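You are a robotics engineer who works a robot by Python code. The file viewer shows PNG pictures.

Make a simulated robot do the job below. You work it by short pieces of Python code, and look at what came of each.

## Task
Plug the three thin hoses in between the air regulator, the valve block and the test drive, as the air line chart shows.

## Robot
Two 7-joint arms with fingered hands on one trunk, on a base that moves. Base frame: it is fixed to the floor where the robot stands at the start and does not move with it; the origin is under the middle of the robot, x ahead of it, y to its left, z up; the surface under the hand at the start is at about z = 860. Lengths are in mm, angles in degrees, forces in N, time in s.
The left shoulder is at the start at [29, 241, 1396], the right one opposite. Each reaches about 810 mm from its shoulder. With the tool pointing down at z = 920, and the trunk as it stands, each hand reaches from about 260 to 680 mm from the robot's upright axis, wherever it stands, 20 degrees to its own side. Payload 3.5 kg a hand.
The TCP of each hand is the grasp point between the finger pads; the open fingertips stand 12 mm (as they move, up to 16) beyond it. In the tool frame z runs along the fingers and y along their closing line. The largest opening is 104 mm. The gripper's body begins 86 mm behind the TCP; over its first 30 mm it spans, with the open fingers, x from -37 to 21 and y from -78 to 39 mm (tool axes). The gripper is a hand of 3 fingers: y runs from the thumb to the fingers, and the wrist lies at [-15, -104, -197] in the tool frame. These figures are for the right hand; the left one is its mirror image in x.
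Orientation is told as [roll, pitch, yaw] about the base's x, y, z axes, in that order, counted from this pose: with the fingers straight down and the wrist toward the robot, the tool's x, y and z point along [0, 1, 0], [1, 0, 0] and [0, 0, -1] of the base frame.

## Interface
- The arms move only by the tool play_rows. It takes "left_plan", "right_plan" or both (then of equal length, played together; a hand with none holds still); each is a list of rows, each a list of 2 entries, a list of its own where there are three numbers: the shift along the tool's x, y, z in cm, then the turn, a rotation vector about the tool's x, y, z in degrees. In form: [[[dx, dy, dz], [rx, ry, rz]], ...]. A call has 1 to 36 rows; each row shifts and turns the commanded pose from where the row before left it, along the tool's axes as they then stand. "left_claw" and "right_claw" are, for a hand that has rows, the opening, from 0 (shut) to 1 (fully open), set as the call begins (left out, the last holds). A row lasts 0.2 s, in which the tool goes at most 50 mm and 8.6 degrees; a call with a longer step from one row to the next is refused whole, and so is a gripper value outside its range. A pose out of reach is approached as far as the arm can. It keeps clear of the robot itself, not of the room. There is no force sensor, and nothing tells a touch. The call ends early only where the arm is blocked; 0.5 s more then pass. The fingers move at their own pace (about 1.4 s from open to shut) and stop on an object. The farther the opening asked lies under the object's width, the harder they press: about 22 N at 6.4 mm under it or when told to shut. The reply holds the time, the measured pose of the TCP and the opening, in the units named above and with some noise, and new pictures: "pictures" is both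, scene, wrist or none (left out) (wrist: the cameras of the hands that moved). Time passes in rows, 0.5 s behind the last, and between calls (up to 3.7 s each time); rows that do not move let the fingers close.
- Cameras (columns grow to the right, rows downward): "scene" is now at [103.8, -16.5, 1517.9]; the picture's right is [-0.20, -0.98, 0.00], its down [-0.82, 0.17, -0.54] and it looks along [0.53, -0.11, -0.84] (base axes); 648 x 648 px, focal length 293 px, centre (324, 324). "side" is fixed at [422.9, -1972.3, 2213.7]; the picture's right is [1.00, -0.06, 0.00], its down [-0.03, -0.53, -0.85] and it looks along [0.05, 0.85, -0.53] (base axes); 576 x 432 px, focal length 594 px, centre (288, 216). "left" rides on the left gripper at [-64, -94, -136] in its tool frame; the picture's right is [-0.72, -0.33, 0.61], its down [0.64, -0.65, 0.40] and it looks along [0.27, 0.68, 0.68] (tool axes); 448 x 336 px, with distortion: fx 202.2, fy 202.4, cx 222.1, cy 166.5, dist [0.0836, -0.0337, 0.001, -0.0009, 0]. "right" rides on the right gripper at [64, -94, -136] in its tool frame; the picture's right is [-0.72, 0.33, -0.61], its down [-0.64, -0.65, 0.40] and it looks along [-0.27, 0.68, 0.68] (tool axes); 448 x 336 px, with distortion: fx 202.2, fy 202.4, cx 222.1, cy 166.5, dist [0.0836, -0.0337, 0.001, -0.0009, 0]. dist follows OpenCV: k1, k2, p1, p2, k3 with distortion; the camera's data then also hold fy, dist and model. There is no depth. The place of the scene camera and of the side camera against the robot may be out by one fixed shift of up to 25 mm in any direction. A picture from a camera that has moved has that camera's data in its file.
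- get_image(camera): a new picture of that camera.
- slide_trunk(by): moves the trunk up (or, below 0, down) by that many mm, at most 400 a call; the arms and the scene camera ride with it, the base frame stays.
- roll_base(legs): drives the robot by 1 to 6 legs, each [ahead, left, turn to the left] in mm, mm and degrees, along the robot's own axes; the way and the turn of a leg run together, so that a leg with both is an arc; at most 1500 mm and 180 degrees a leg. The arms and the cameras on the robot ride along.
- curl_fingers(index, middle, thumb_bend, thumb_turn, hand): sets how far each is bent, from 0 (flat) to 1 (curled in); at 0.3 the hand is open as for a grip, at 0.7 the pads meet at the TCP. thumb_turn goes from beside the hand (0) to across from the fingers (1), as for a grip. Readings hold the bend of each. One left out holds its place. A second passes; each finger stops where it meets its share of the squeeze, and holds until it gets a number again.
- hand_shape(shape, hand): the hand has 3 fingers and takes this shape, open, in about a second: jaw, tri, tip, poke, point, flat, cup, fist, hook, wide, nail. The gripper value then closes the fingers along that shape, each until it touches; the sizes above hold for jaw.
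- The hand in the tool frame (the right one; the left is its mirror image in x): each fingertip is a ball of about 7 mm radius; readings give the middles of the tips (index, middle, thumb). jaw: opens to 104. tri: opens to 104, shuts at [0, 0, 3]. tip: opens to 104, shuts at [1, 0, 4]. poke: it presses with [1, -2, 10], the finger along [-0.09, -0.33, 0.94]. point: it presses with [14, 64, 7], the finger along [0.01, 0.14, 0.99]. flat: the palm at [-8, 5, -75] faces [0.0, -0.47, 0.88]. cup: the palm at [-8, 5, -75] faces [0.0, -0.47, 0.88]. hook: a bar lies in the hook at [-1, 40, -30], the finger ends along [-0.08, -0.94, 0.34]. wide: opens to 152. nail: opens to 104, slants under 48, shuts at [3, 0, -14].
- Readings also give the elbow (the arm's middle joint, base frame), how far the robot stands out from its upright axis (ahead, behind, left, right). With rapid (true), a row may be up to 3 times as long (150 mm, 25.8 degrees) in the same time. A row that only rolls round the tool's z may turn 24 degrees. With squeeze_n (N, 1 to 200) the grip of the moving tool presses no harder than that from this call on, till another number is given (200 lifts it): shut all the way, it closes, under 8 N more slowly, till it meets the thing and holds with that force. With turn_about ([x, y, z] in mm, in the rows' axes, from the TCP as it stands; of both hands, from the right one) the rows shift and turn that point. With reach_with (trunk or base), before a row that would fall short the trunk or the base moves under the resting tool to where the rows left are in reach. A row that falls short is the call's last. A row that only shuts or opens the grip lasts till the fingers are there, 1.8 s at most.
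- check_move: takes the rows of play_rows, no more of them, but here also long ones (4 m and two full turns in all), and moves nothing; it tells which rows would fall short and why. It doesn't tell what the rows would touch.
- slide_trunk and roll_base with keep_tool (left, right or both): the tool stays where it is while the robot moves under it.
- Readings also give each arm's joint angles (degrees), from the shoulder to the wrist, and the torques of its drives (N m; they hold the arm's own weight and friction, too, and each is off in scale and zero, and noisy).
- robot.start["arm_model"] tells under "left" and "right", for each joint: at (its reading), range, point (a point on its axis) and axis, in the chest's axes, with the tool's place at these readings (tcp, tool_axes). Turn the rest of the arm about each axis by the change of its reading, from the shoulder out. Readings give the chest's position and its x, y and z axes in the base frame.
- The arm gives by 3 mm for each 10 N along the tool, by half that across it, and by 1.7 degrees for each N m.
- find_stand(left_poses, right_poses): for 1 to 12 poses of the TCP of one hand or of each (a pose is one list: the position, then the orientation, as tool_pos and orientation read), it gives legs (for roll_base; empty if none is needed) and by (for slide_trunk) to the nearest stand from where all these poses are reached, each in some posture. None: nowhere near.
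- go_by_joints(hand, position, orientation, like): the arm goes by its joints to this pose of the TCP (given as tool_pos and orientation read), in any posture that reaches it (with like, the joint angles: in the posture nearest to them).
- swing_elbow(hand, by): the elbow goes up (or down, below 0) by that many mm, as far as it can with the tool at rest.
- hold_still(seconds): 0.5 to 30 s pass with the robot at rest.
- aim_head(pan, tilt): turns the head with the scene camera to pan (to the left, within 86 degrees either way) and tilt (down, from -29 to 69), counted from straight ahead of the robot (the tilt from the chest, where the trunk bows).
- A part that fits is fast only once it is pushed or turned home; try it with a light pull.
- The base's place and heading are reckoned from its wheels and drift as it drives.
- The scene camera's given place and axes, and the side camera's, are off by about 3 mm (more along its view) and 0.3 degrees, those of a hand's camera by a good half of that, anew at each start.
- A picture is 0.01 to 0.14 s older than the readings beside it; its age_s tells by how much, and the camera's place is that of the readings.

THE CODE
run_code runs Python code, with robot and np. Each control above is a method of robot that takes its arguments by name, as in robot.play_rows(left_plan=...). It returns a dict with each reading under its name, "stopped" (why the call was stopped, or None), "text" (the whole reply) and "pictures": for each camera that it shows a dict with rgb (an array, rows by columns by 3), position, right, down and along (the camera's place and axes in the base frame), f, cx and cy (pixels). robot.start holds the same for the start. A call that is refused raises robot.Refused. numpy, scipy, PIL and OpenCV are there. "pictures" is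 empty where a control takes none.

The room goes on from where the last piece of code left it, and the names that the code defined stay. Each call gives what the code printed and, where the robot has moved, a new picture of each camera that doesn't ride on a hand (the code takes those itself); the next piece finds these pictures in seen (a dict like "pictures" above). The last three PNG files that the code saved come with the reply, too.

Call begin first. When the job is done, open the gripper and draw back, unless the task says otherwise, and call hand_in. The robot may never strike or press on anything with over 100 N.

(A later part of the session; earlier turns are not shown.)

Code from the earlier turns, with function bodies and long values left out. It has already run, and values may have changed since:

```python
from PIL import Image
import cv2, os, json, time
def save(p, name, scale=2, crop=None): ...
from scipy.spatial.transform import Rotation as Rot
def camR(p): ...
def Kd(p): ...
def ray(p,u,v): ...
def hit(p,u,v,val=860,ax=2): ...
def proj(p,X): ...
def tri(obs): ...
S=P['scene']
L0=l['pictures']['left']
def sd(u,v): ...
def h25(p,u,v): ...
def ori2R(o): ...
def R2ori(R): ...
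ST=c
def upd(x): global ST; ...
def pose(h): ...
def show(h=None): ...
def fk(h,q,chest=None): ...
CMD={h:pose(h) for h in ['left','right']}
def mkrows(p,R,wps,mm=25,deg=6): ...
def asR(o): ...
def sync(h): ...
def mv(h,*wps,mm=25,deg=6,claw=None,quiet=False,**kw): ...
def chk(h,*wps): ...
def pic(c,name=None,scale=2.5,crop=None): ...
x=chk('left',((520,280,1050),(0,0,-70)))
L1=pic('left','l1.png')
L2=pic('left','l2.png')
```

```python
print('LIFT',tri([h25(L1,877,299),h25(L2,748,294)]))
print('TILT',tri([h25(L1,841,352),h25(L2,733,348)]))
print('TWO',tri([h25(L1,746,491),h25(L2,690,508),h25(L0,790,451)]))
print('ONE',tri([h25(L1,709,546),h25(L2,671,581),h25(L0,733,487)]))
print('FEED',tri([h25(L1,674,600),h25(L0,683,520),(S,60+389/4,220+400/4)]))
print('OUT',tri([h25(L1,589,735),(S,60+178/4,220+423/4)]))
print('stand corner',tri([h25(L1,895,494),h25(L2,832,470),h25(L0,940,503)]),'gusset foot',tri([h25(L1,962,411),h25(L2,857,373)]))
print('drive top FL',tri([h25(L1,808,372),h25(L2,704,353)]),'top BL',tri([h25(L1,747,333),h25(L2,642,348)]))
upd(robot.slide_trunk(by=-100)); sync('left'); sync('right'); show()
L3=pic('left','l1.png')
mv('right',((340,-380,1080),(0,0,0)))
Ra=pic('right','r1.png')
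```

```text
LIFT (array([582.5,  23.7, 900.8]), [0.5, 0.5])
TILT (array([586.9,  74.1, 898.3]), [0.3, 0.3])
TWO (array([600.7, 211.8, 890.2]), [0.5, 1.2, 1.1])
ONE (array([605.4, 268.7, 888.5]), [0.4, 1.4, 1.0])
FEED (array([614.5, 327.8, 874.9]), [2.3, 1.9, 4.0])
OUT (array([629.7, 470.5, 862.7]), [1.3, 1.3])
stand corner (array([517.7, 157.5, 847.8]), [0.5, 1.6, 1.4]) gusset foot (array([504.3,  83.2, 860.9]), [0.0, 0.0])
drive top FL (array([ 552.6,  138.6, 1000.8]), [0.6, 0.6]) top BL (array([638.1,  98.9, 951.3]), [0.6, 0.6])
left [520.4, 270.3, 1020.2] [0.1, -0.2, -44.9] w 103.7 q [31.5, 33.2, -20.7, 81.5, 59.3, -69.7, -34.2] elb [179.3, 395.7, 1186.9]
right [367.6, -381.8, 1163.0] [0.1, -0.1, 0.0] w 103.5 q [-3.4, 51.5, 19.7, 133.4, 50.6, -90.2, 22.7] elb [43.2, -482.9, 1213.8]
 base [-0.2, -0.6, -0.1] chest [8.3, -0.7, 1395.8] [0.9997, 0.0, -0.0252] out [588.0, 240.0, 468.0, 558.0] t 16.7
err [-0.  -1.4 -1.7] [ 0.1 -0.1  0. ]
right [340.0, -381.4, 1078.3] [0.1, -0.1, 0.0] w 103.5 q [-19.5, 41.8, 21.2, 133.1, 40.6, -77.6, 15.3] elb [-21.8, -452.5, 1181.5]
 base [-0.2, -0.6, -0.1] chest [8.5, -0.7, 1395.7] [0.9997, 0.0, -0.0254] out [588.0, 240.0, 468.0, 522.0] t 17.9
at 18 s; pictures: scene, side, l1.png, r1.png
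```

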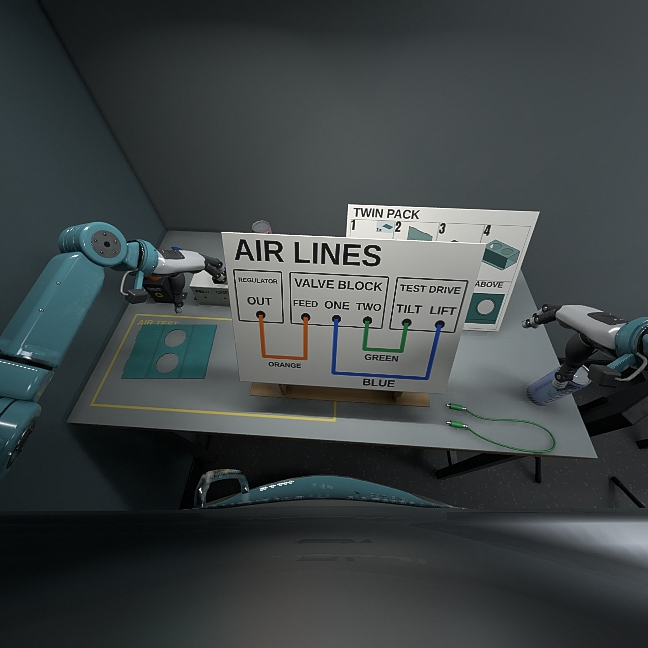

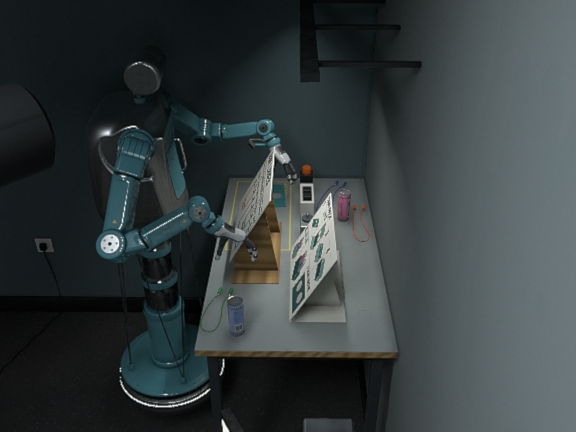

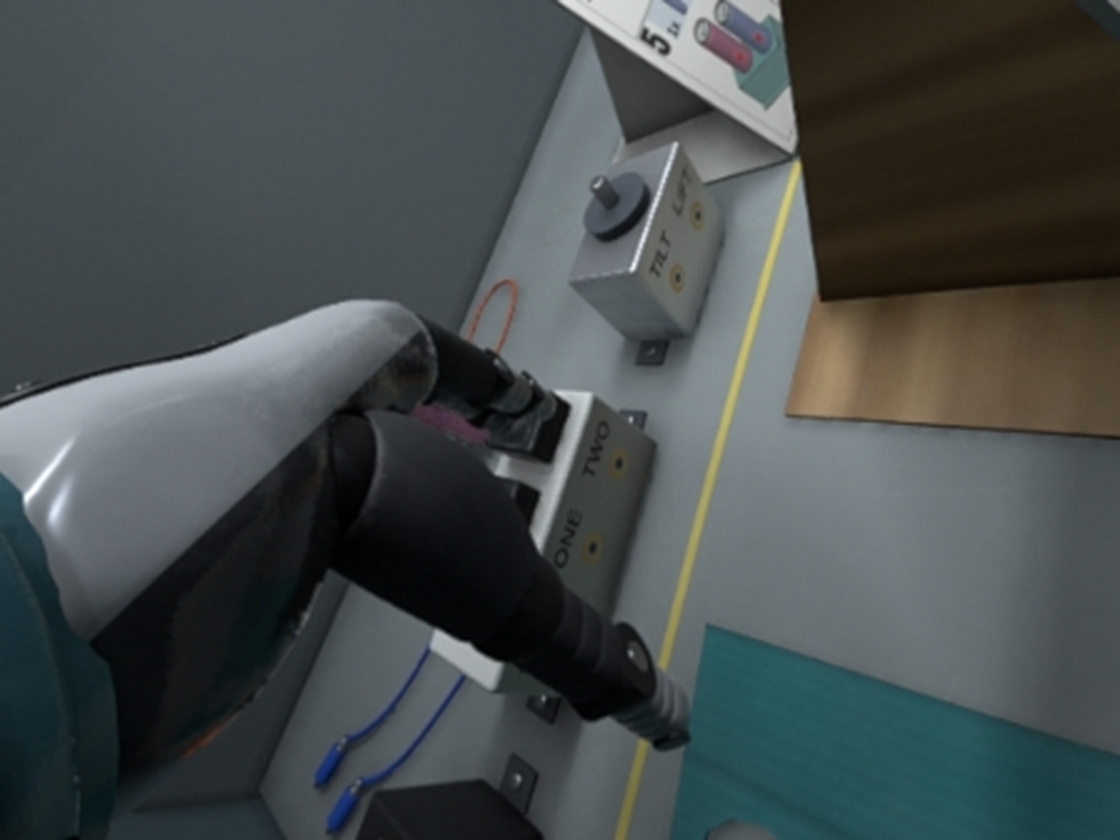

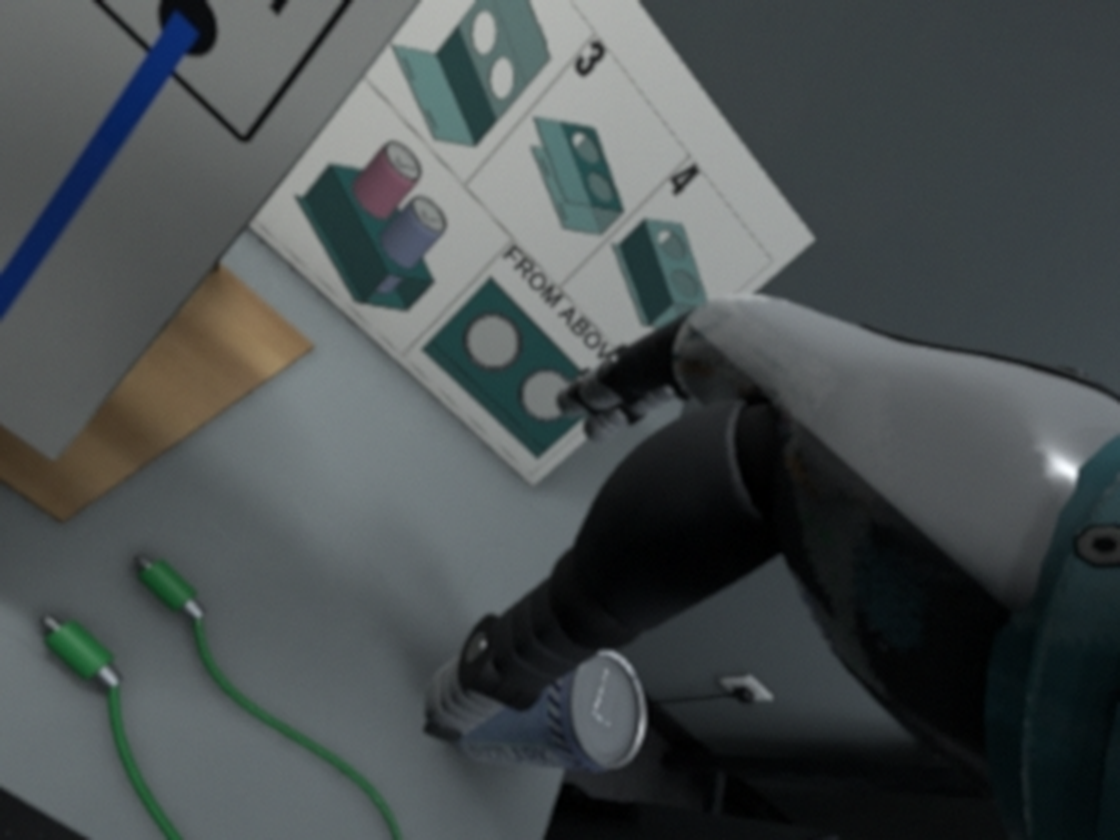

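```python
from PIL import ImageDraw
def zoom(p,cx,cy,hw=30,hh=None,scale=12,name=None,marks=(),gain=1.0,gamma=1.0):
    hh=hh or hw
    x0,y0=int(round(cx-hw)),int(round(cy-hh))
    a=np.clip(255*(p['rgb'].astype(float)*gain/255)**gamma,0,255).astype(np.uint8)
    im=Image.fromarray(a).crop((x0,y0,x0+2*hw,y0+2*hh)).resize((2*hw*scale,2*hh*scale),Image.BICUBIC)
    d=ImageDraw.Draw(im); st=5 if scale>=10 else 10
    for x in range((x0//st+1)*st,x0+2*hw,st):
        X=(x-x0+.5)*scale; d.line([X,0,X,6],fill='yellow'); d.text((X-8,8),str(x),fill='yellow')
    for y in range((y0//st+1)*st,y0+2*hh,st):
        Y=(y-y0+.5)*scale; d.line([0,Y,6,Y],fill='yellow'); d.text((8,Y-5),str(y),fill='yellow')
    for m in marks:
        X=(m[0]-x0+.5)*scale;Y=(m[1]-y0+.5)*scale; col=m[2] if len(m)>2 else 'red'
        d.line([X-5,Y,X+5,Y],fill=col);d.line([X,Y-5,X,Y+5],fill=col)
    if name: im.save(name)
    return im
def tile(ims,name,cols=None):
    cols=cols or len(ims); w=max(i.width for i in ims);h=max(i.height for i in ims)
    T=Image.new('RGB',(w*cols,h*((len(ims)+cols-1)//cols)))
    for k,i in enumerate(ims): T.paste(i,((k%cols)*w,(k//cols)*h))
    T.save(name)
def rect(p,O,U,V,ur,vr,s=6,grid=10,gain=1.0,gamma=1.0,marks=()):
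    # picture laid on the plane O+u*U+v*V ; u grows right, v grows down
    O,U,V=[np.array(k,float) for k in (O,U,V)]
    us=np.linspace(ur[0],ur[1],int(abs(ur[1]-ur[0])*s));vs=np.linspace(vr[0],vr[1],int(abs(vr[1]-vr[0])*s))
    uu,vv=np.meshgrid(us,vs);X=O+uu[...,None]*U+vv[...,None]*V
    c=(X-np.array(p['position']))@camR(p).T; K,d=Kd(p)
    x=c[...,0]/c[...,2];y=c[...,1]/c[...,2];r2=x*x+y*y;k=1+d[0]*r2+d[1]*r2*r2
    xd=x*k+2*d[2]*x*y+d[3]*(r2+2*x*x);yd=y*k+d[2]*(r2+2*y*y)+2*d[3]*x*y
    mx=K[0,0]*xd+K[0,2];my=K[1,1]*yd+K[1,2];bad=(c[...,2]<=0)|(r2>3);mx[bad]=-10
    a=cv2.remap(p['rgb'],mx.astype(np.float32),my.astype(np.float32),cv2.INTER_CUBIC)
    a=np.clip(255*(a.astype(float)*gain/255)**gamma,0,255).astype(np.uint8)
    im=Image.fromarray(a);dr=ImageDraw.Draw(im)
    fx=lambda u:(u-ur[0])/(ur[1]-ur[0])*(len(us)-1); fy=lambda v:(v-vr[0])/(vr[1]-vr[0])*(len(vs)-1)
    gu=np.arange(np.ceil(min(ur)/grid)*grid,max(ur),grid);gv=np.arange(np.ceil(min(vr)/grid)*grid,max(vr),grid)
    for u in gu: dr.text((fx(u)-8,2),'%g'%u,fill='yellow')
    for v in gv: dr.text((2,fy(v)-5),'%g'%v,fill='yellow')
    for u in gu:
        for v in gv: dr.ellipse([fx(u)-1,fy(v)-1,fx(u)+1,fy(v)+1],fill='yellow')
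    for m in marks:
        X=fx(m[0]);Y=fy(m[1]);dr.line([X-6,Y,X+6,Y],fill='red');dr.line([X,Y-6,X,Y+6],fill='red')
    return im
def top(p,z,xr,yr,**k): return rect(p,(0,0,z),(0,1,0),(1,0,0),(max(yr),min(yr)),(max(xr),min(xr)),**k)
mv('right',((290,-345,960),(0,0,0)))
Rb=pic('right','r1.png')
mv('right',((250,-345,930),(0,0,0)))
Rc=pic('right','r2.png')
tile([top(p,864,(250,330),(-340,-260),s=6) for p in (Ra,Rb,Rc)],'t.png')
```

```text
err [ 0.2 -0.2 -0.6] [ 0.1 -0.1  0. ]
right [290.2, -345.2, 959.4] [0.1, -0.1, 0.0] w 103.5 q [-31.9, 28.3, 11.2, 127.2, 23.6, -57.7, 10.2] elb [-93.5, -388.3, 1160.2]
 base [-0.2, -0.6, -0.1] chest [8.6, -0.7, 1395.7] [0.9997, 0.0, -0.0255] out [588.0, 240.0, 468.0, 455.0] t 19.6
err [0.4 1.2 0.5] [ 0.1 -0.1  0. ]
right [250.4, -343.8, 930.5] [0.1, -0.1, 0.0] w 103.5 q [-40.4, 25.5, 11.8, 125.9, 22.1, -48.4, 7.9] elb [-130.8, -374.4, 1176.3]
 base [-0.2, -0.6, -0.1] chest [8.6, -0.7, 1395.7] [0.9997, 0.0001, -0.0254] out [588.0, 240.0, 468.0, 439.0] t 20.4
at 20 s; pictures: scene, side, r1.png, r2.png, t.png
```

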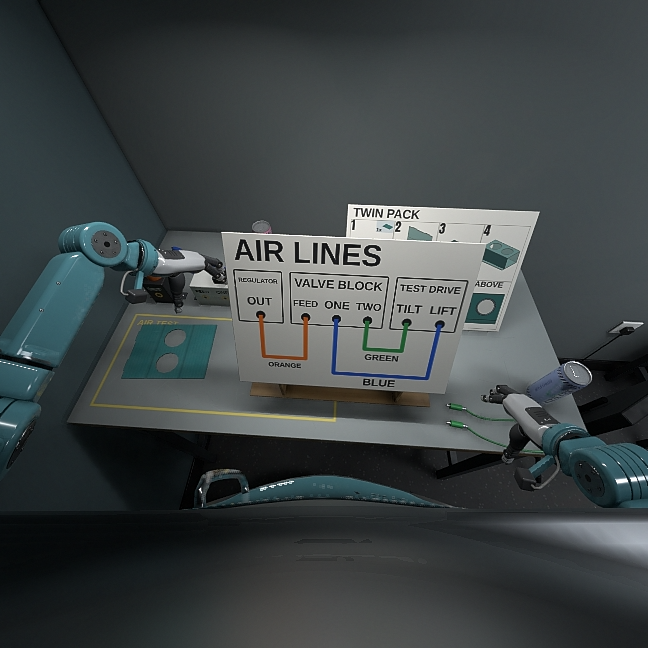

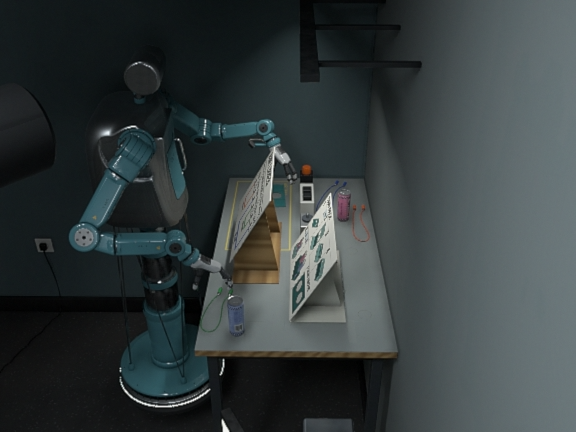

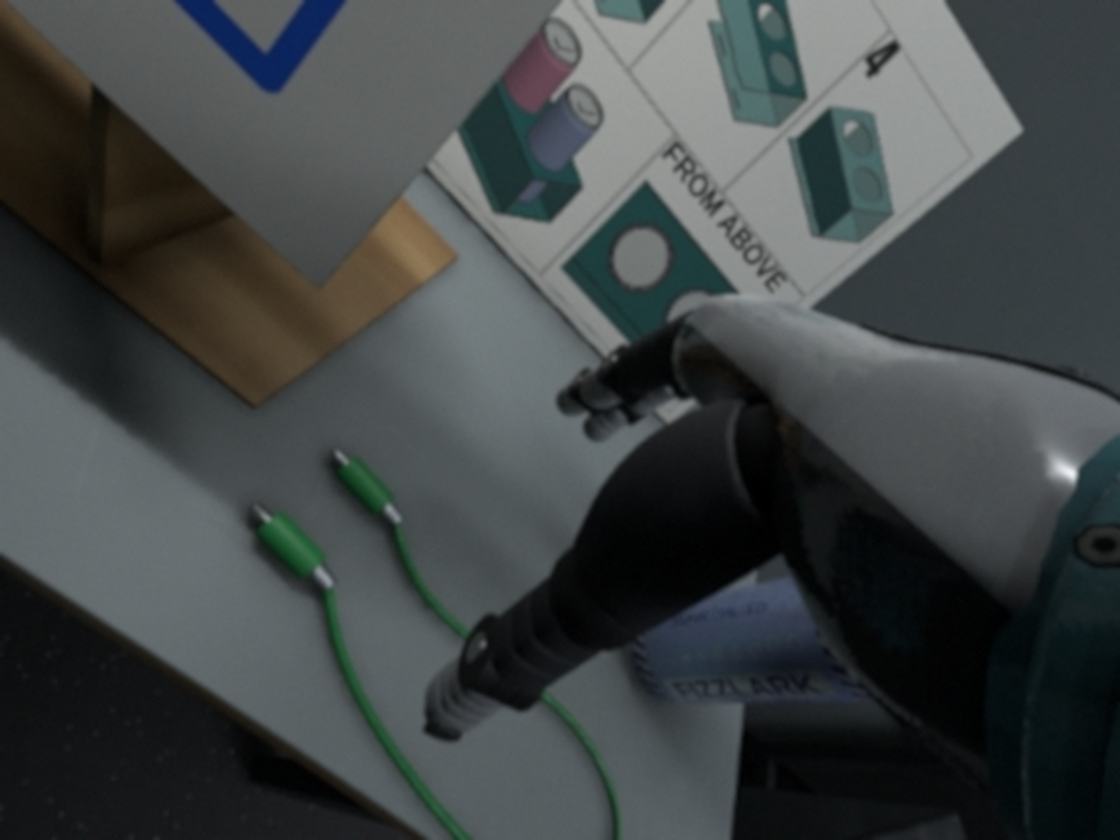

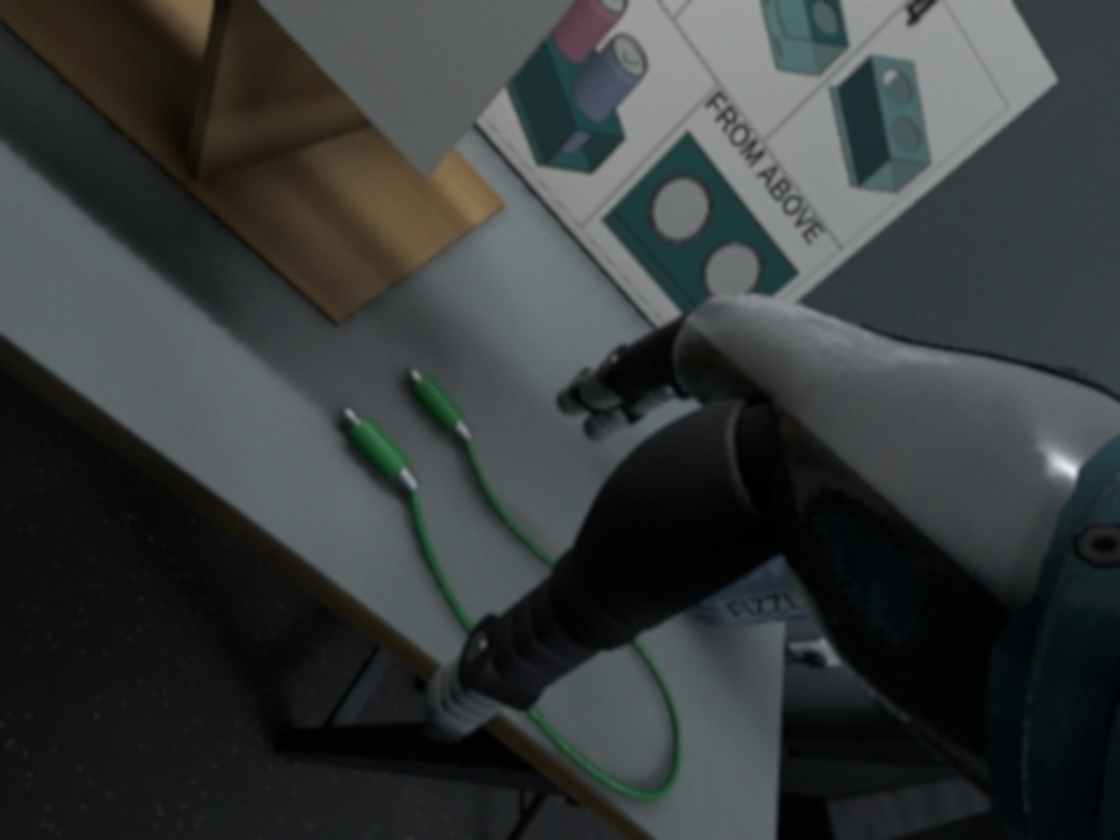

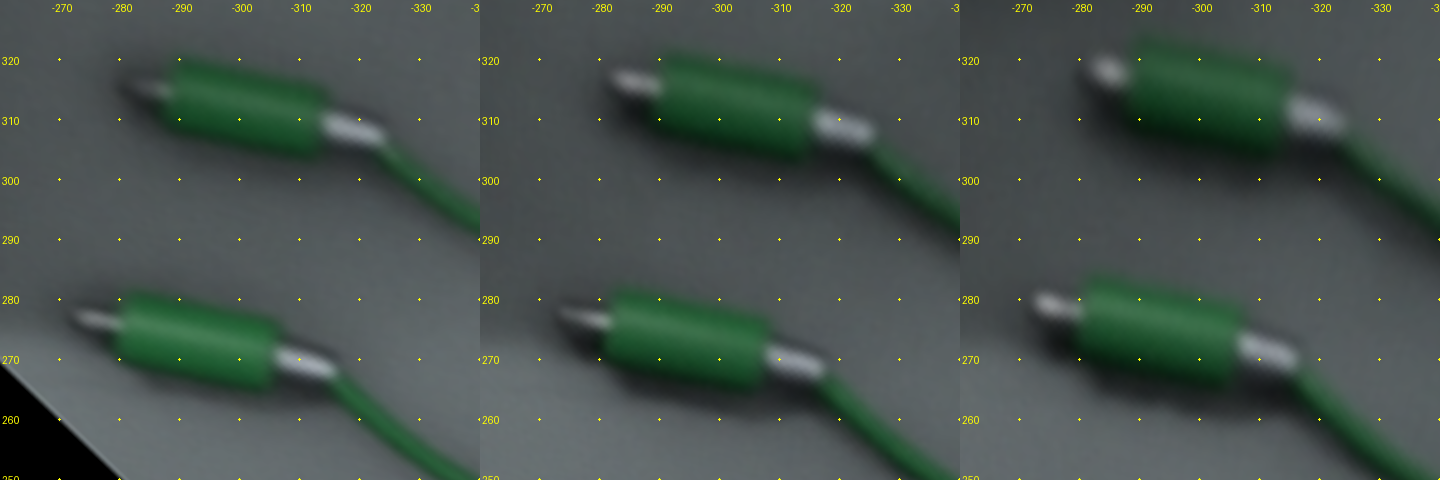

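```python
def claw(h,v,n=1,**kw):
    x=upd(robot.play_rows(**{h+'_plan':[[[0,0,0],[0,0,0]]]*n,h+'_claw':v},**kw)); return x
def tips(h): print(h,ST[h+'_shape'],ST[h+'_gripper_width'],ST[h+'_bend'],ST[h+'_fingertips'])
mv('right',((250,-380,1060),(0,0,0)))
ims=[]
for sh in ['jaw','tri','tip','nail']:
    upd(robot.hand_shape(shape=sh,hand='left'))
    for v in (0.3,0.12):
        claw('left',v); tips('left')
    p=pic('left'); 
    pp,RR=pose('left')
    mk=[tuple(proj(p,pp+RR@np.array([x,0,4.])))+(col,) for x,col in ((-15,'cyan'),(-6,'green'),(0,'yellow'),(20,'green'),(28,'red'))]
    ims.append(zoom(p,215,200,60,50,5,marks=mk,gamma=0.7))
tile(ims,'t.png',2)
```

```text
err [ 0.8  1.  -0.9] [ 0.1 -0.1  0. ]
right [250.8, -379.0, 1059.1] [0.1, -0.1, 0.0] w 103.5 q [-46.9, 36.6, 33.6, 143.2, 40.9, -64.5, 13.6] elb [-127.3, -434.2, 1224.1]
 base [-0.1, -0.6, -0.1] chest [8.6, -0.7, 1395.7] [0.9997, 0.0, -0.0255] out [588.0, 240.0, 468.0, 506.0] t 22.0
left jaw 29.4 [0.58, 0.58, 0.59, 1.0] [[-5.6, 22.4, 4.0], [11.1, 22.0, 4.1], [0.1, -23.3, 2.9]]
left jaw 13.6 [0.69, 0.66, 0.65, 1.0] [[-6.4, 10.6, 2.8], [11.5, 13.0, 2.7], [-0.2, -8.9, 2.8]]
left tri 32.0 [0.59, 0.59, 0.58, 1.0] [[-9.1, 20.4, 3.9], [8.5, 22.4, 3.0], [0.0, -22.2, 2.6]]
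left tri 13.3 [0.7, 0.7, 0.65, 1.0] [[-8.2, 7.8, 1.8], [8.2, 8.4, 1.2], [-1.3, -6.9, 0.4]]
left tip 29.1 [0.58, 0.93, 0.59, 1.0] [[-1.3, 21.7, 4.0], [9.3, -3.1, -47.3], [0.3, -23.2, 3.1]]
left tip 13.5 [0.69, 0.94, 0.65, 1.0] [[-1.7, 9.8, 3.0], [9.0, -4.2, -47.7], [-0.7, -9.0, 1.6]]
left nail 30.4 [0.71, 0.93, 0.5, 1.0] [[-2.6, 22.0, -14.1], [9.7, -2.1, -47.8], [-0.5, -24.4, -15.0]]
left nail 12.1 [0.74, 0.94, 0.5, 1.0] [[-2.5, 11.0, -14.3], [9.0, -4.5, -48.5], [-1.6, -13.8, -15.3]]
at 39 s; pictures: scene, side, t.png
```

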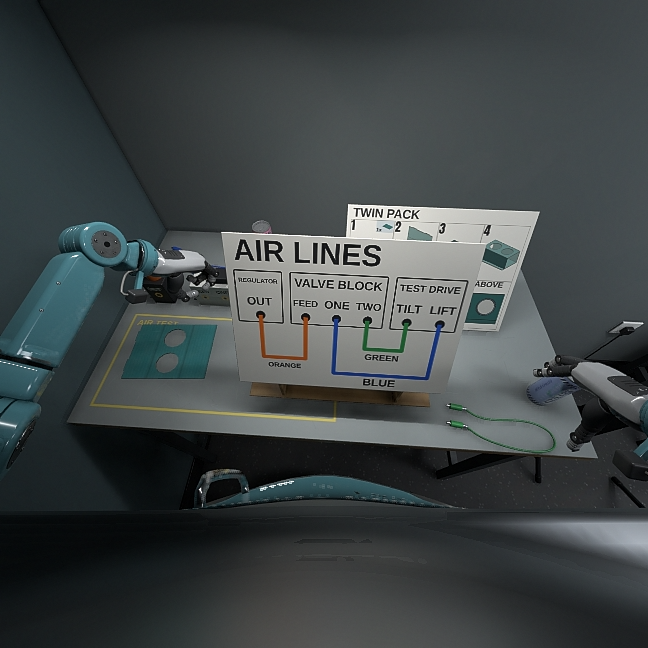

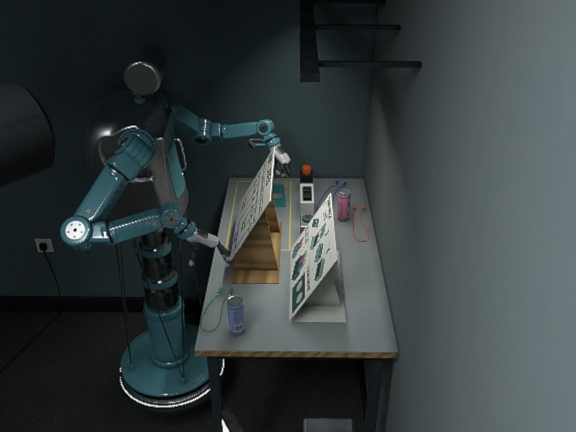

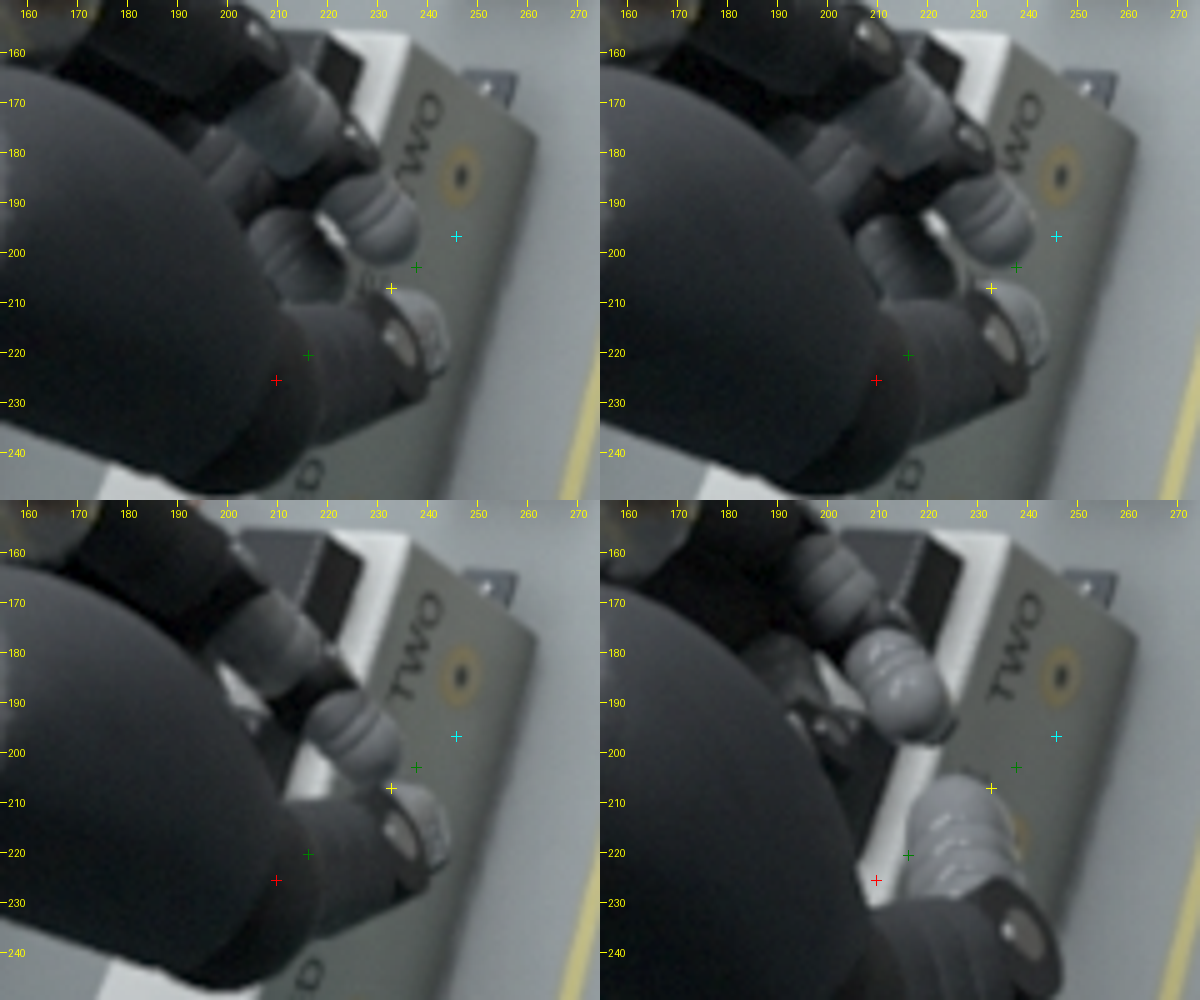

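```python
upd(robot.hand_shape(shape='jaw',hand='left')); claw('left',0.15)
S2=seen['scene']
print([hit(S2,u,v,0) for u,v in [(437,474),(538,480),(580,410),(625,455),(640,480)]])
mv('left',((520,300,960),(0,0,-70)))
L4=pic('left','l1.png')
mv('left',((560,320,925),(0,0,-85)))
L5=pic('left','l2.png')
x=upd(robot.aim_head(pan=-80,tilt=55)); F1=x['pictures']['scene']
```

```text
[array([ 261.9, -523.9,    0. ]), array([ 237.4, -982.6,    0. ]), array([  559.5, -1328.5,     0. ]), array([  343.7, -1441.4,     0. ]), array([  237.7, -1451. ,     0. ])]
err [-0.1 -1.3  0.2] [ 0.  -0.1 -0.5]
left [519.9, 298.7, 960.2] [0.1, 0.0, -70.5] w 14.4 q [41.7, 28.7, -24.2, 49.8, 73.5, -75.0, -79.3] elb [223.8, 378.0, 1206.5]
 base [-0.1, -0.6, -0.1] chest [8.8, -0.8, 1395.7] [0.9997, 0.0, -0.0256] out [556.0, 240.0, 458.0, 506.0] t 43.1
RESYNC clock: 44.1
left_tool_pos: [534.2, 307.1, 944.4]
left_orientation: [0.1, -0.2, -76.3]
left_gripper_width: 14.4
left_shape: jaw
left_bend: [0.64, 0.64, 0.64, 1.0]
left_fingertips: [[-6.1, 15.1, 4.0], [10.7, 15.0, 4.0], [0.0, -16.0, 2.8]]
left_joint angles: [56.4, 21.1, -25.9, 17.6, 73.7, -75.2, -101.1]
left_joint torques: [13.15, 2.78, 0.73, 4.07, 0.59, -0.15, 0.05]
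left_elbow: [277.2, 336.3, 1253.7]
left hand out of reach, approached as far as the arm can: row 2 (row 2: the arm is stretched; short by 16.0 mm and 4.0 degrees)
right_tool_pos: [251.0, -378.5, 1059.0]
right_orientation: [0.1, -0.1
err [-25.8 -12.9  19.4] [-0.2 -0.1  8.7]
left [534.2, 307.1, 944.4] [0.1, -0.2, -76.3] w 14.4 q [56.4, 21.1, -25.9, 17.6, 73.7, -75.2, -101.1] elb [277.2, 336.3, 1253.7]
 base [-0.2, -0.6, -0.1] chest [8.4, -0.3, 1395.7] [0.9997, 0.0001, -0.0253] out [579.0, 240.0, 472.0, 505.0] t 44.1
at 46 s; pictures: scene, side, l1.png, l2.png
```

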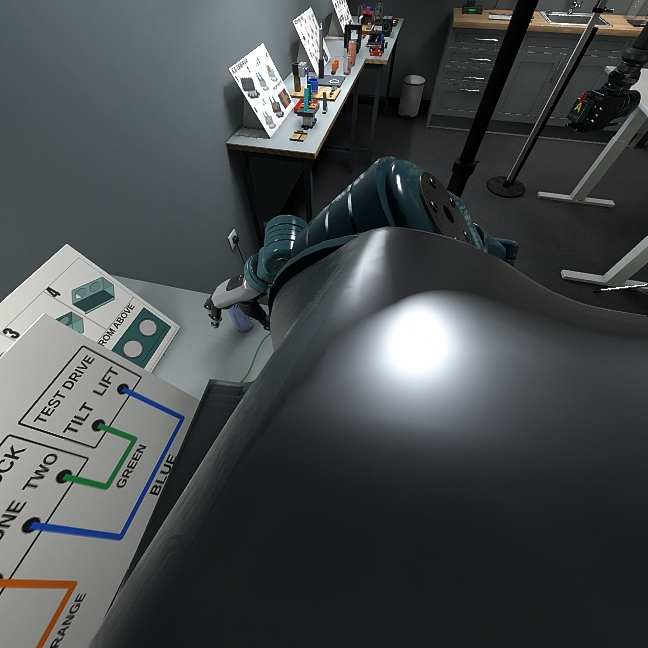

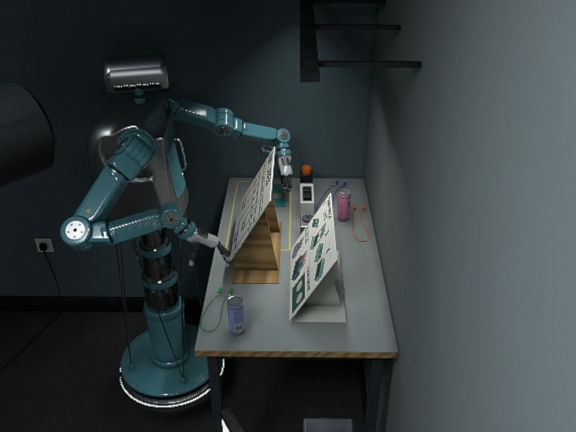

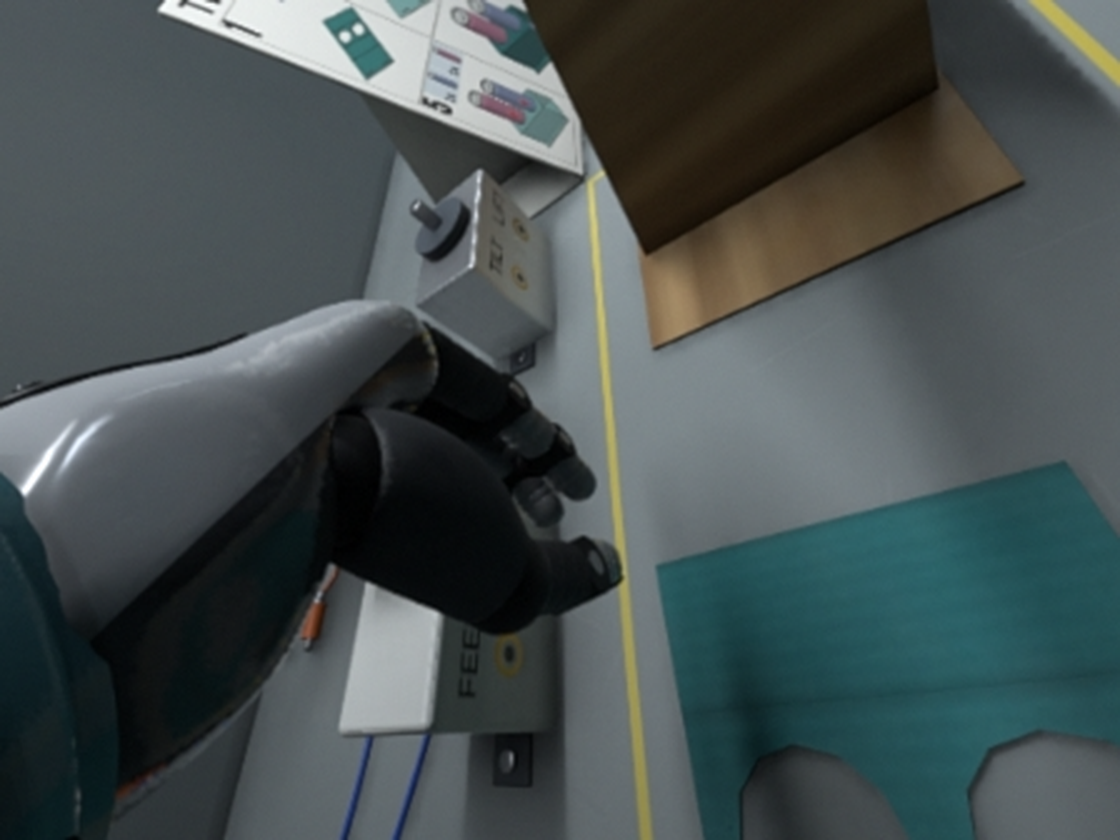

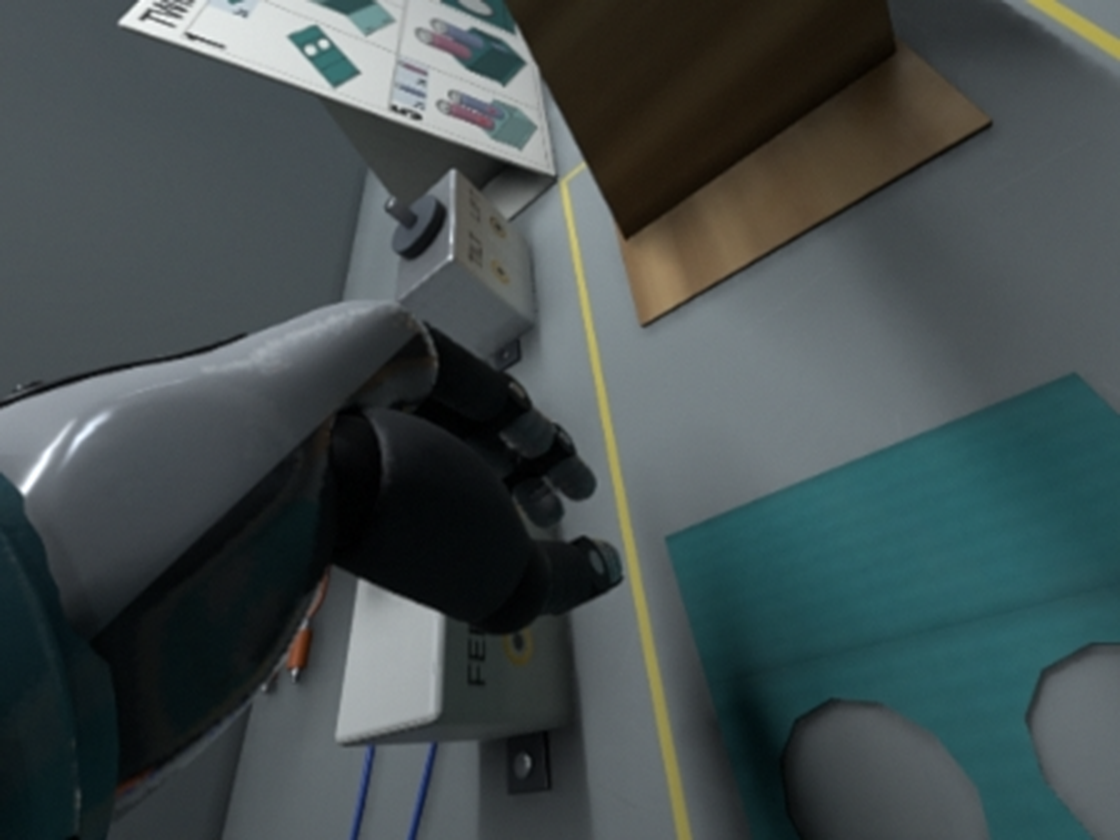

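```python
mv('left',((520,300,960),(0,0,-70)),((520,240,960),(0,0,-70)))
L6=pic('left')
mv('left',((500,370,950),(0,0,-50)))
L7=pic('left','l2.png')
mv('left',((500,420,950),(0,0,-15)))
L8=pic('left','l1.png')
tile([zoom(L4,204,261,20,scale=12,gamma=.8),zoom(L4,206,100,20,scale=12),zoom(L6,*proj(L6,(605,268,890)),20,scale=12),zoom(L7,*proj(L7,(605,268,890)),20,scale=12)],'t.png',2)
```

```text
err [2.1 0.2 1.8] [0.4 0.  0.3]
left [522.1, 240.2, 961.8] [0.1, 0.4, -69.7] w 14.4 q [40.0, 25.1, -26.6, 57.5, 68.9, -72.7, -69.1] elb [225.6, 357.8, 1192.8]
 base [-0.1, -0.6, -0.1] chest [8.6, -0.6, 1395.7] [0.9997, 0.0, -0.0255] out [559.0, 240.0, 427.0, 506.0] t 47.4
err [1.4 0.3 2.1] [-0.1  0.2 -0.1]
left [501.4, 370.3, 952.1] [-0.2, 0.1, -50.1] w 14.4 q [30.7, 36.2, -16.3, 59.6, 72.1, -66.9, -64.1] elb [175.7, 412.5, 1190.5]
 base [-0.2, -0.6, -0.1] chest [8.8, -0.9, 1395.7] [0.9997, 0.0, -0.0256] out [551.0, 240.0, 516.0, 506.0] t 49.1
err [ 1.6 -0.2  2.6] [-0.   0.3  0.2]
left [501.6, 419.8, 952.6] [-0.1, 0.3, -14.8] w 14.4 q [19.3, 39.2, -9.9, 73.3, 53.3, -54.0, -22.4] elb [127.8, 427.8, 1177.7]
 base [-0.2, -0.6, -0.1] chest [8.5, -0.7, 1395.7] [0.9997, 0.0, -0.0254] out [558.0, 240.0, 512.0, 506.0] t 50.7
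at 51 s; pictures: scene, side, l2.png, l1.png, t.png
```

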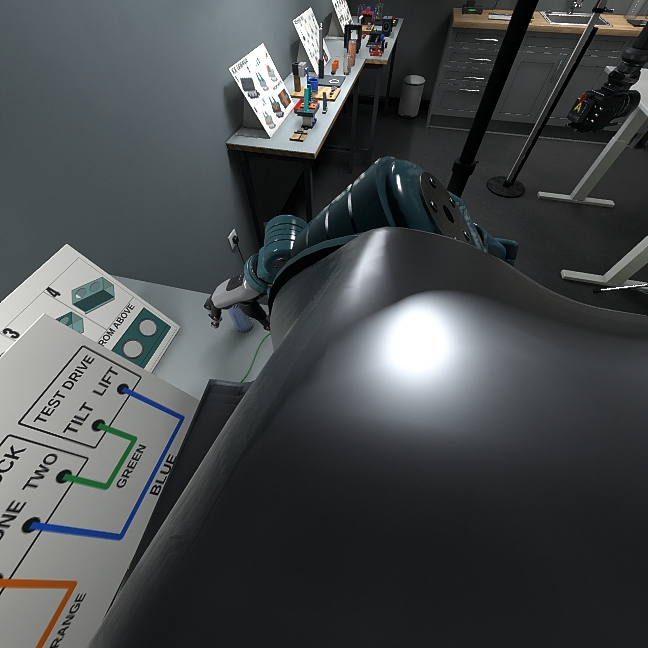

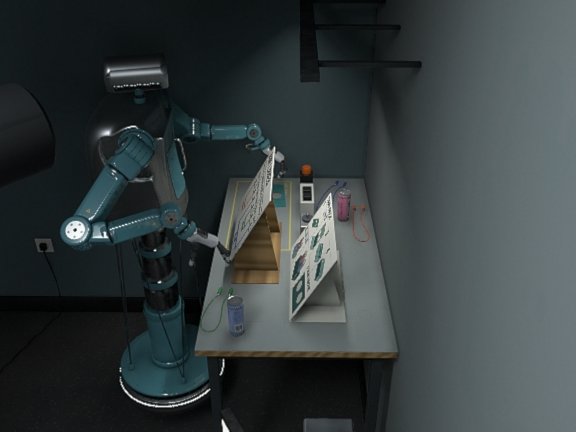

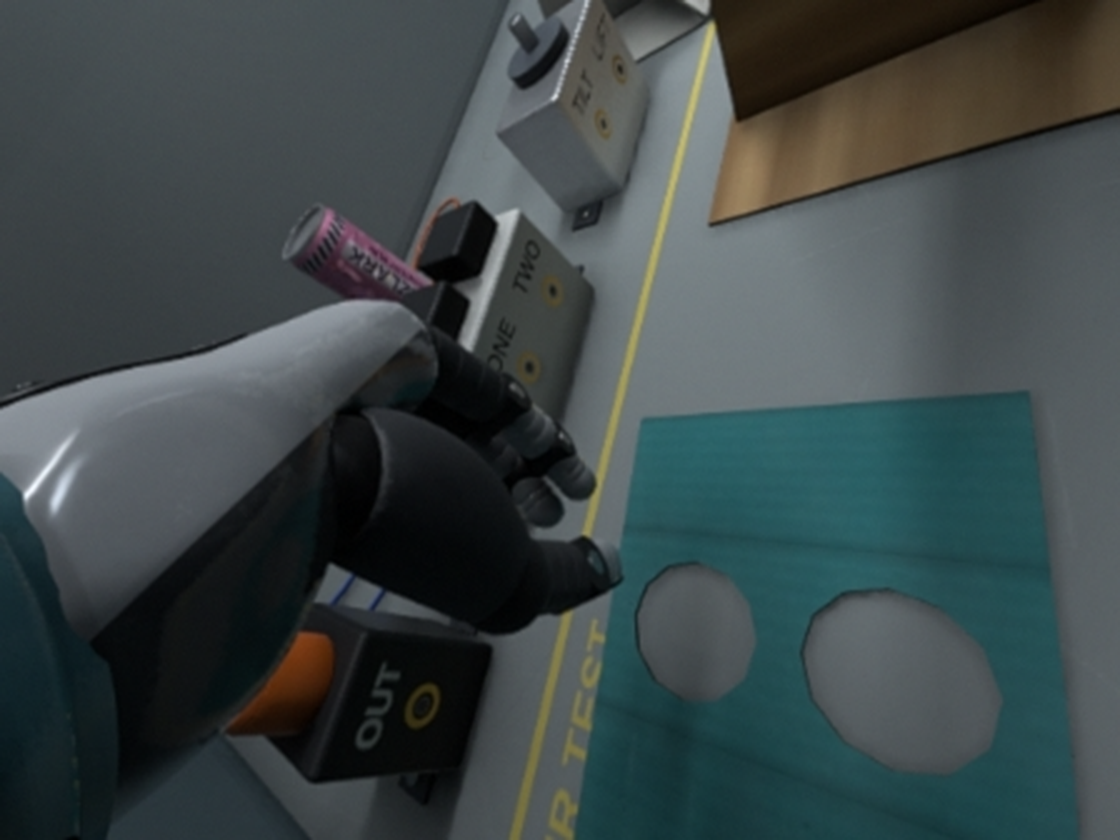

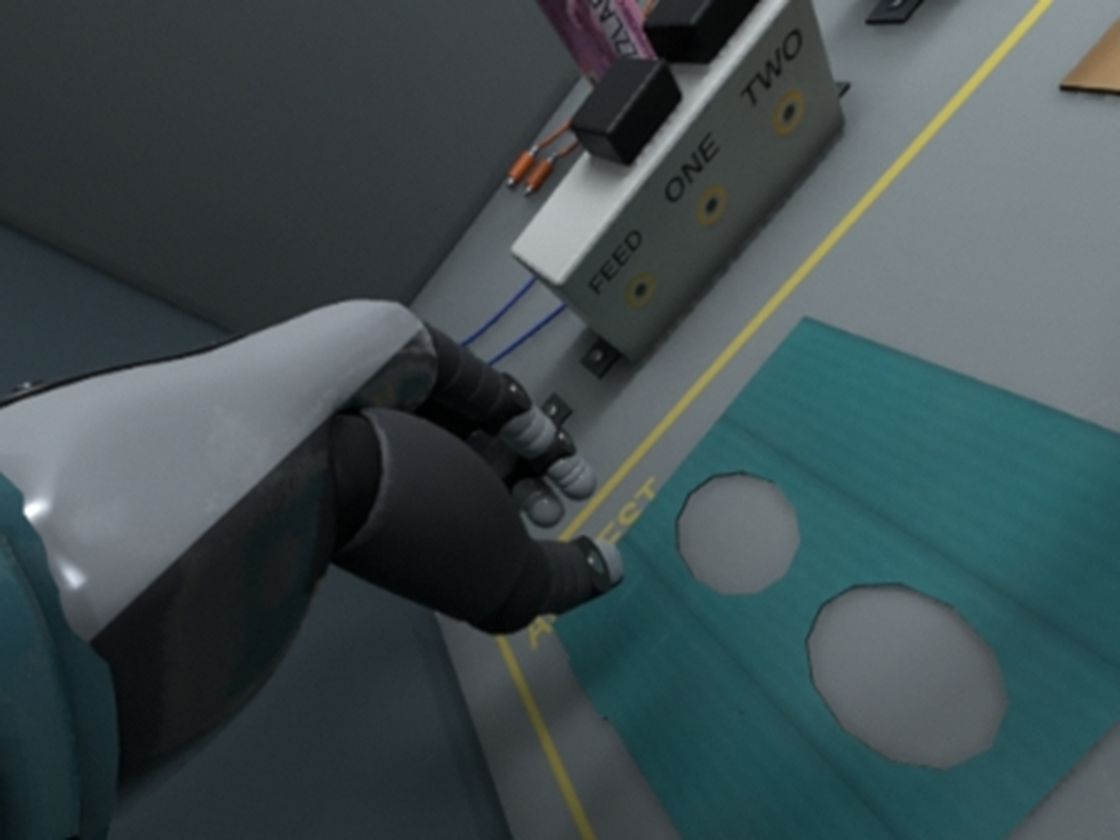

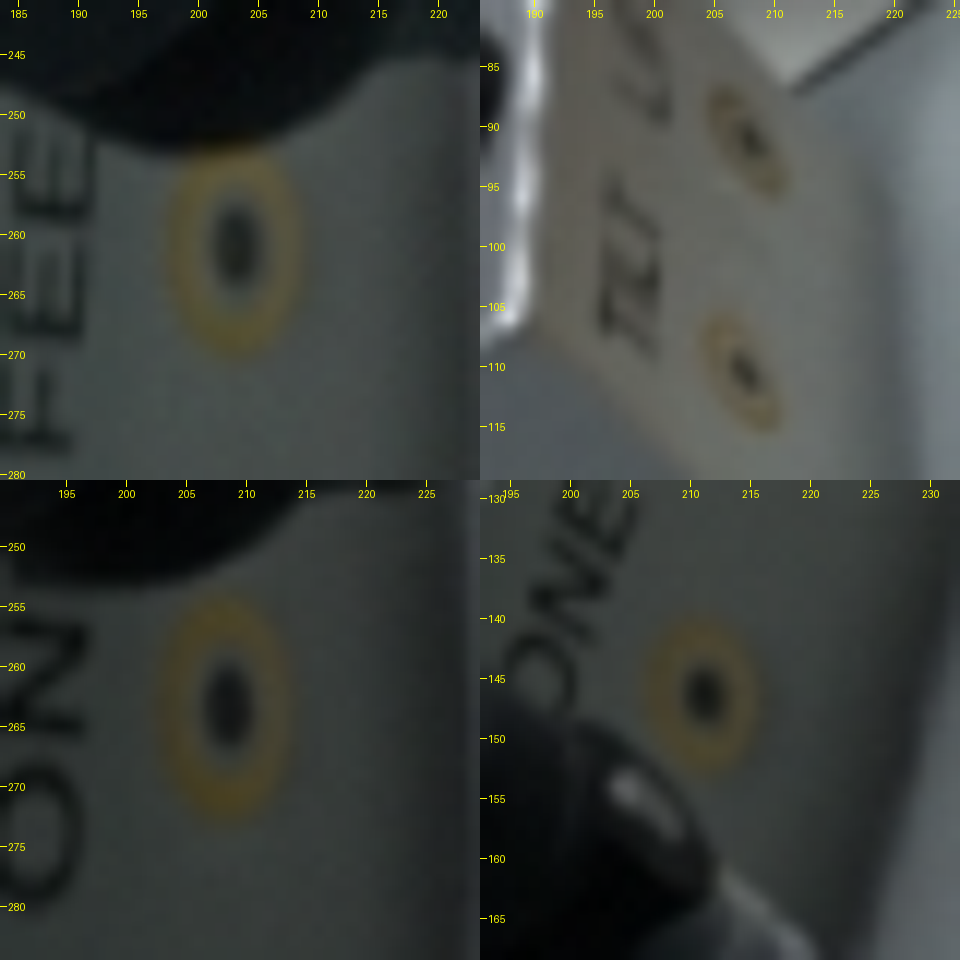

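```python
from scipy.optimize import least_squares
from scipy import ndimage as ndi
def blob(p,u,v,r=3.0,search=3):
    g=p['rgb'].astype(float).mean(2); gs=ndi.gaussian_filter(g,1.0)-ndi.gaussian_filter(g,3.0)
    u0,v0=int(round(u)),int(round(v))
    w=gs[v0-search:v0+search+1,u0-search:u0+search+1]; k=np.unravel_index(w.argmin(),w.shape)
    cu,cv=u0-search+k[1],v0-search+k[0]
    yy,xx=np.mgrid[cv-9:cv+10,cu-9:cu+10]; G=g[cv-9:cv+10,cu-9:cu+10]
    c=np.array([cu,cv],float)
    for it in range(6):
        d=np.hypot(xx-c[0],yy-c[1]); bg=np.median(G[(d>r)&(d<r+2)]); mn=ndi.gaussian_filter(G,.7)[d<2].min()
        W=np.clip(bg-0.3*(bg-mn)-G,0,None)*np.clip(r+1-d,0,1)
        c=np.array([(W*xx).sum(),(W*yy).sum()])/W.sum()
    return c
LP=dict(L0=L0,L1=L1,L2=L2,L3=L3,L4=L4,L5=L5,L6=L6,L7=L7,L8=L8)
man={'LIFT':dict(L1=(877,299),L2=(748,294),L3=(697,215),L4=(520,228),L5=(497,226),L7=(620,68)),
'TILT':dict(L1=(841,352),L2=(733,348),L3=(677,277),L4=(519,277),L5=(500,271),L7=(603,124)),
'TWO':dict(L0=(790,451),L1=(746,491),L2=(690,508),L3=(618,463),L7=(553,291),L8=(789,113)),
'ONE':dict(L0=(733,487),L1=(709,546),L2=(671,581),L3=(592,548),L6=(208.5*2.5,263.5*2.5),L7=(529,367),L8=(711,205)),
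'FEED':dict(L0=(683,520),L1=(674,600),L4=(509,654),L8=(641,290)),
'OUT':dict(L1=(589,735),L7=(423,706))}
OBS=[];ims=[]
for n,d in man.items():
    for k,(u,v) in d.items():
        r_=4.5 if k in('L6',) or (k=='L4' and n=='FEED') else 3
        c=blob(LP[k],u/2.5-.3,v/2.5-.3,r_,2) if n!='OUT' else np.array([u/2.5-.3,v/2.5-.3])
        OBS.append((n,k,c)); ims.append(zoom(LP[k],*c,10,scale=8,marks=[c],gamma=.7))
tile(ims,'t.png',8)
def corr(p,d):
    R=camR(p); q=dict(p); q['position']=np.array(p['position'])+R.T@d[:3]
    R2=Rot.from_rotvec(np.radians(d[3:6])).as_matrix().T@R
    q['right'],q['down'],q['along']=R2; return q
names=list(man)
X0=np.array([tri([(LP[k],*c) for n2,k,c in OBS if n2==n])[0] for n in names]); print(X0)
def res(x):
    d=x[:6];X=x[6:].reshape(-1,3);r=[]
    for n,k,c in OBS: r+=list((proj(corr(LP[k],d),X[names.index(n)])-c)/0.3)
    return np.r_[r,d[:3]/1.7,d[3:]/0.17]
s=least_squares(res,np.r_[np.zeros(6),X0.ravel()],loss='soft_l1')
with np.printoptions(precision=2):
    print(s.x[:6]);print(s.x[6:].reshape(-1,3))
    for (n,k,c),e in zip(OBS,(s.fun[:-6]*.3).reshape(-1,2)): print(n,k,e,end='; ')
```

```text
[[583.9  23.  901.6]
 [587.7  74.8 900.4]
 [598.  213.  898.3]
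 [601.8 268.  897.9]
 [605.3 323.2 897.5]
 [613.2 453.5 898.3]]
[ 0.92  1.35 -2.41  0.14 -0.18  0.11]
[[582.77  24.01 902.73]
 [586.64  75.71 901.59]
 [596.76 213.78 899.26]
 [600.75 268.95 898.8 ]
 [604.63 324.03 897.93]
 [613.35 455.32 898.49]]
LIFT L1 [ 0.07 -0.14]; LIFT L2 [-0.36 -0.06]; LIFT L3 [-0.    0.31]; LIFT L4 [0.22 0.46]; LIFT L5 [ 0.55 -0.21]; LIFT L7 [-0.35 -0.37]; TILT L1 [-0.   -0.02]; TILT L2 [-0.42 -0.26]; TILT L3 [0.34 0.33]; TILT L4 [-0.19  0.17]; TILT L5 [ 0.38 -0.46]; TILT L7 [-0.12  0.  ]; TWO L0 [-0.2   0.55]; TWO L1 [ 0.14 -0.09]; TWO L2 [-0.56 -0.44]; TWO L3 [0.33 0.04]; TWO L7 [0.15 0.17]; TWO L8 [-0.13 -0.15]; ONE L0 [-0.15  0.39]; ONE L1 [ 0.19 -0.11]; ONE L2 [-0.38 -0.58]; ONE L3 [0.3  0.09]; ONE L6 [-0.25  0.15]; ONE L7 [0.2  0.16]; ONE L8 [ 0.08 -0.15]; FEED L0 [-0.27 -0.  ]; FEED L1 [ 0.29 -0.05]; FEED L4 [-0.26  0.14]; FEED L8 [0.59 0.01]; OUT L1 [-0.19  0.08]; OUT L7 [ 0.07 -0.06];
at 51 s; pictures: t.png
```

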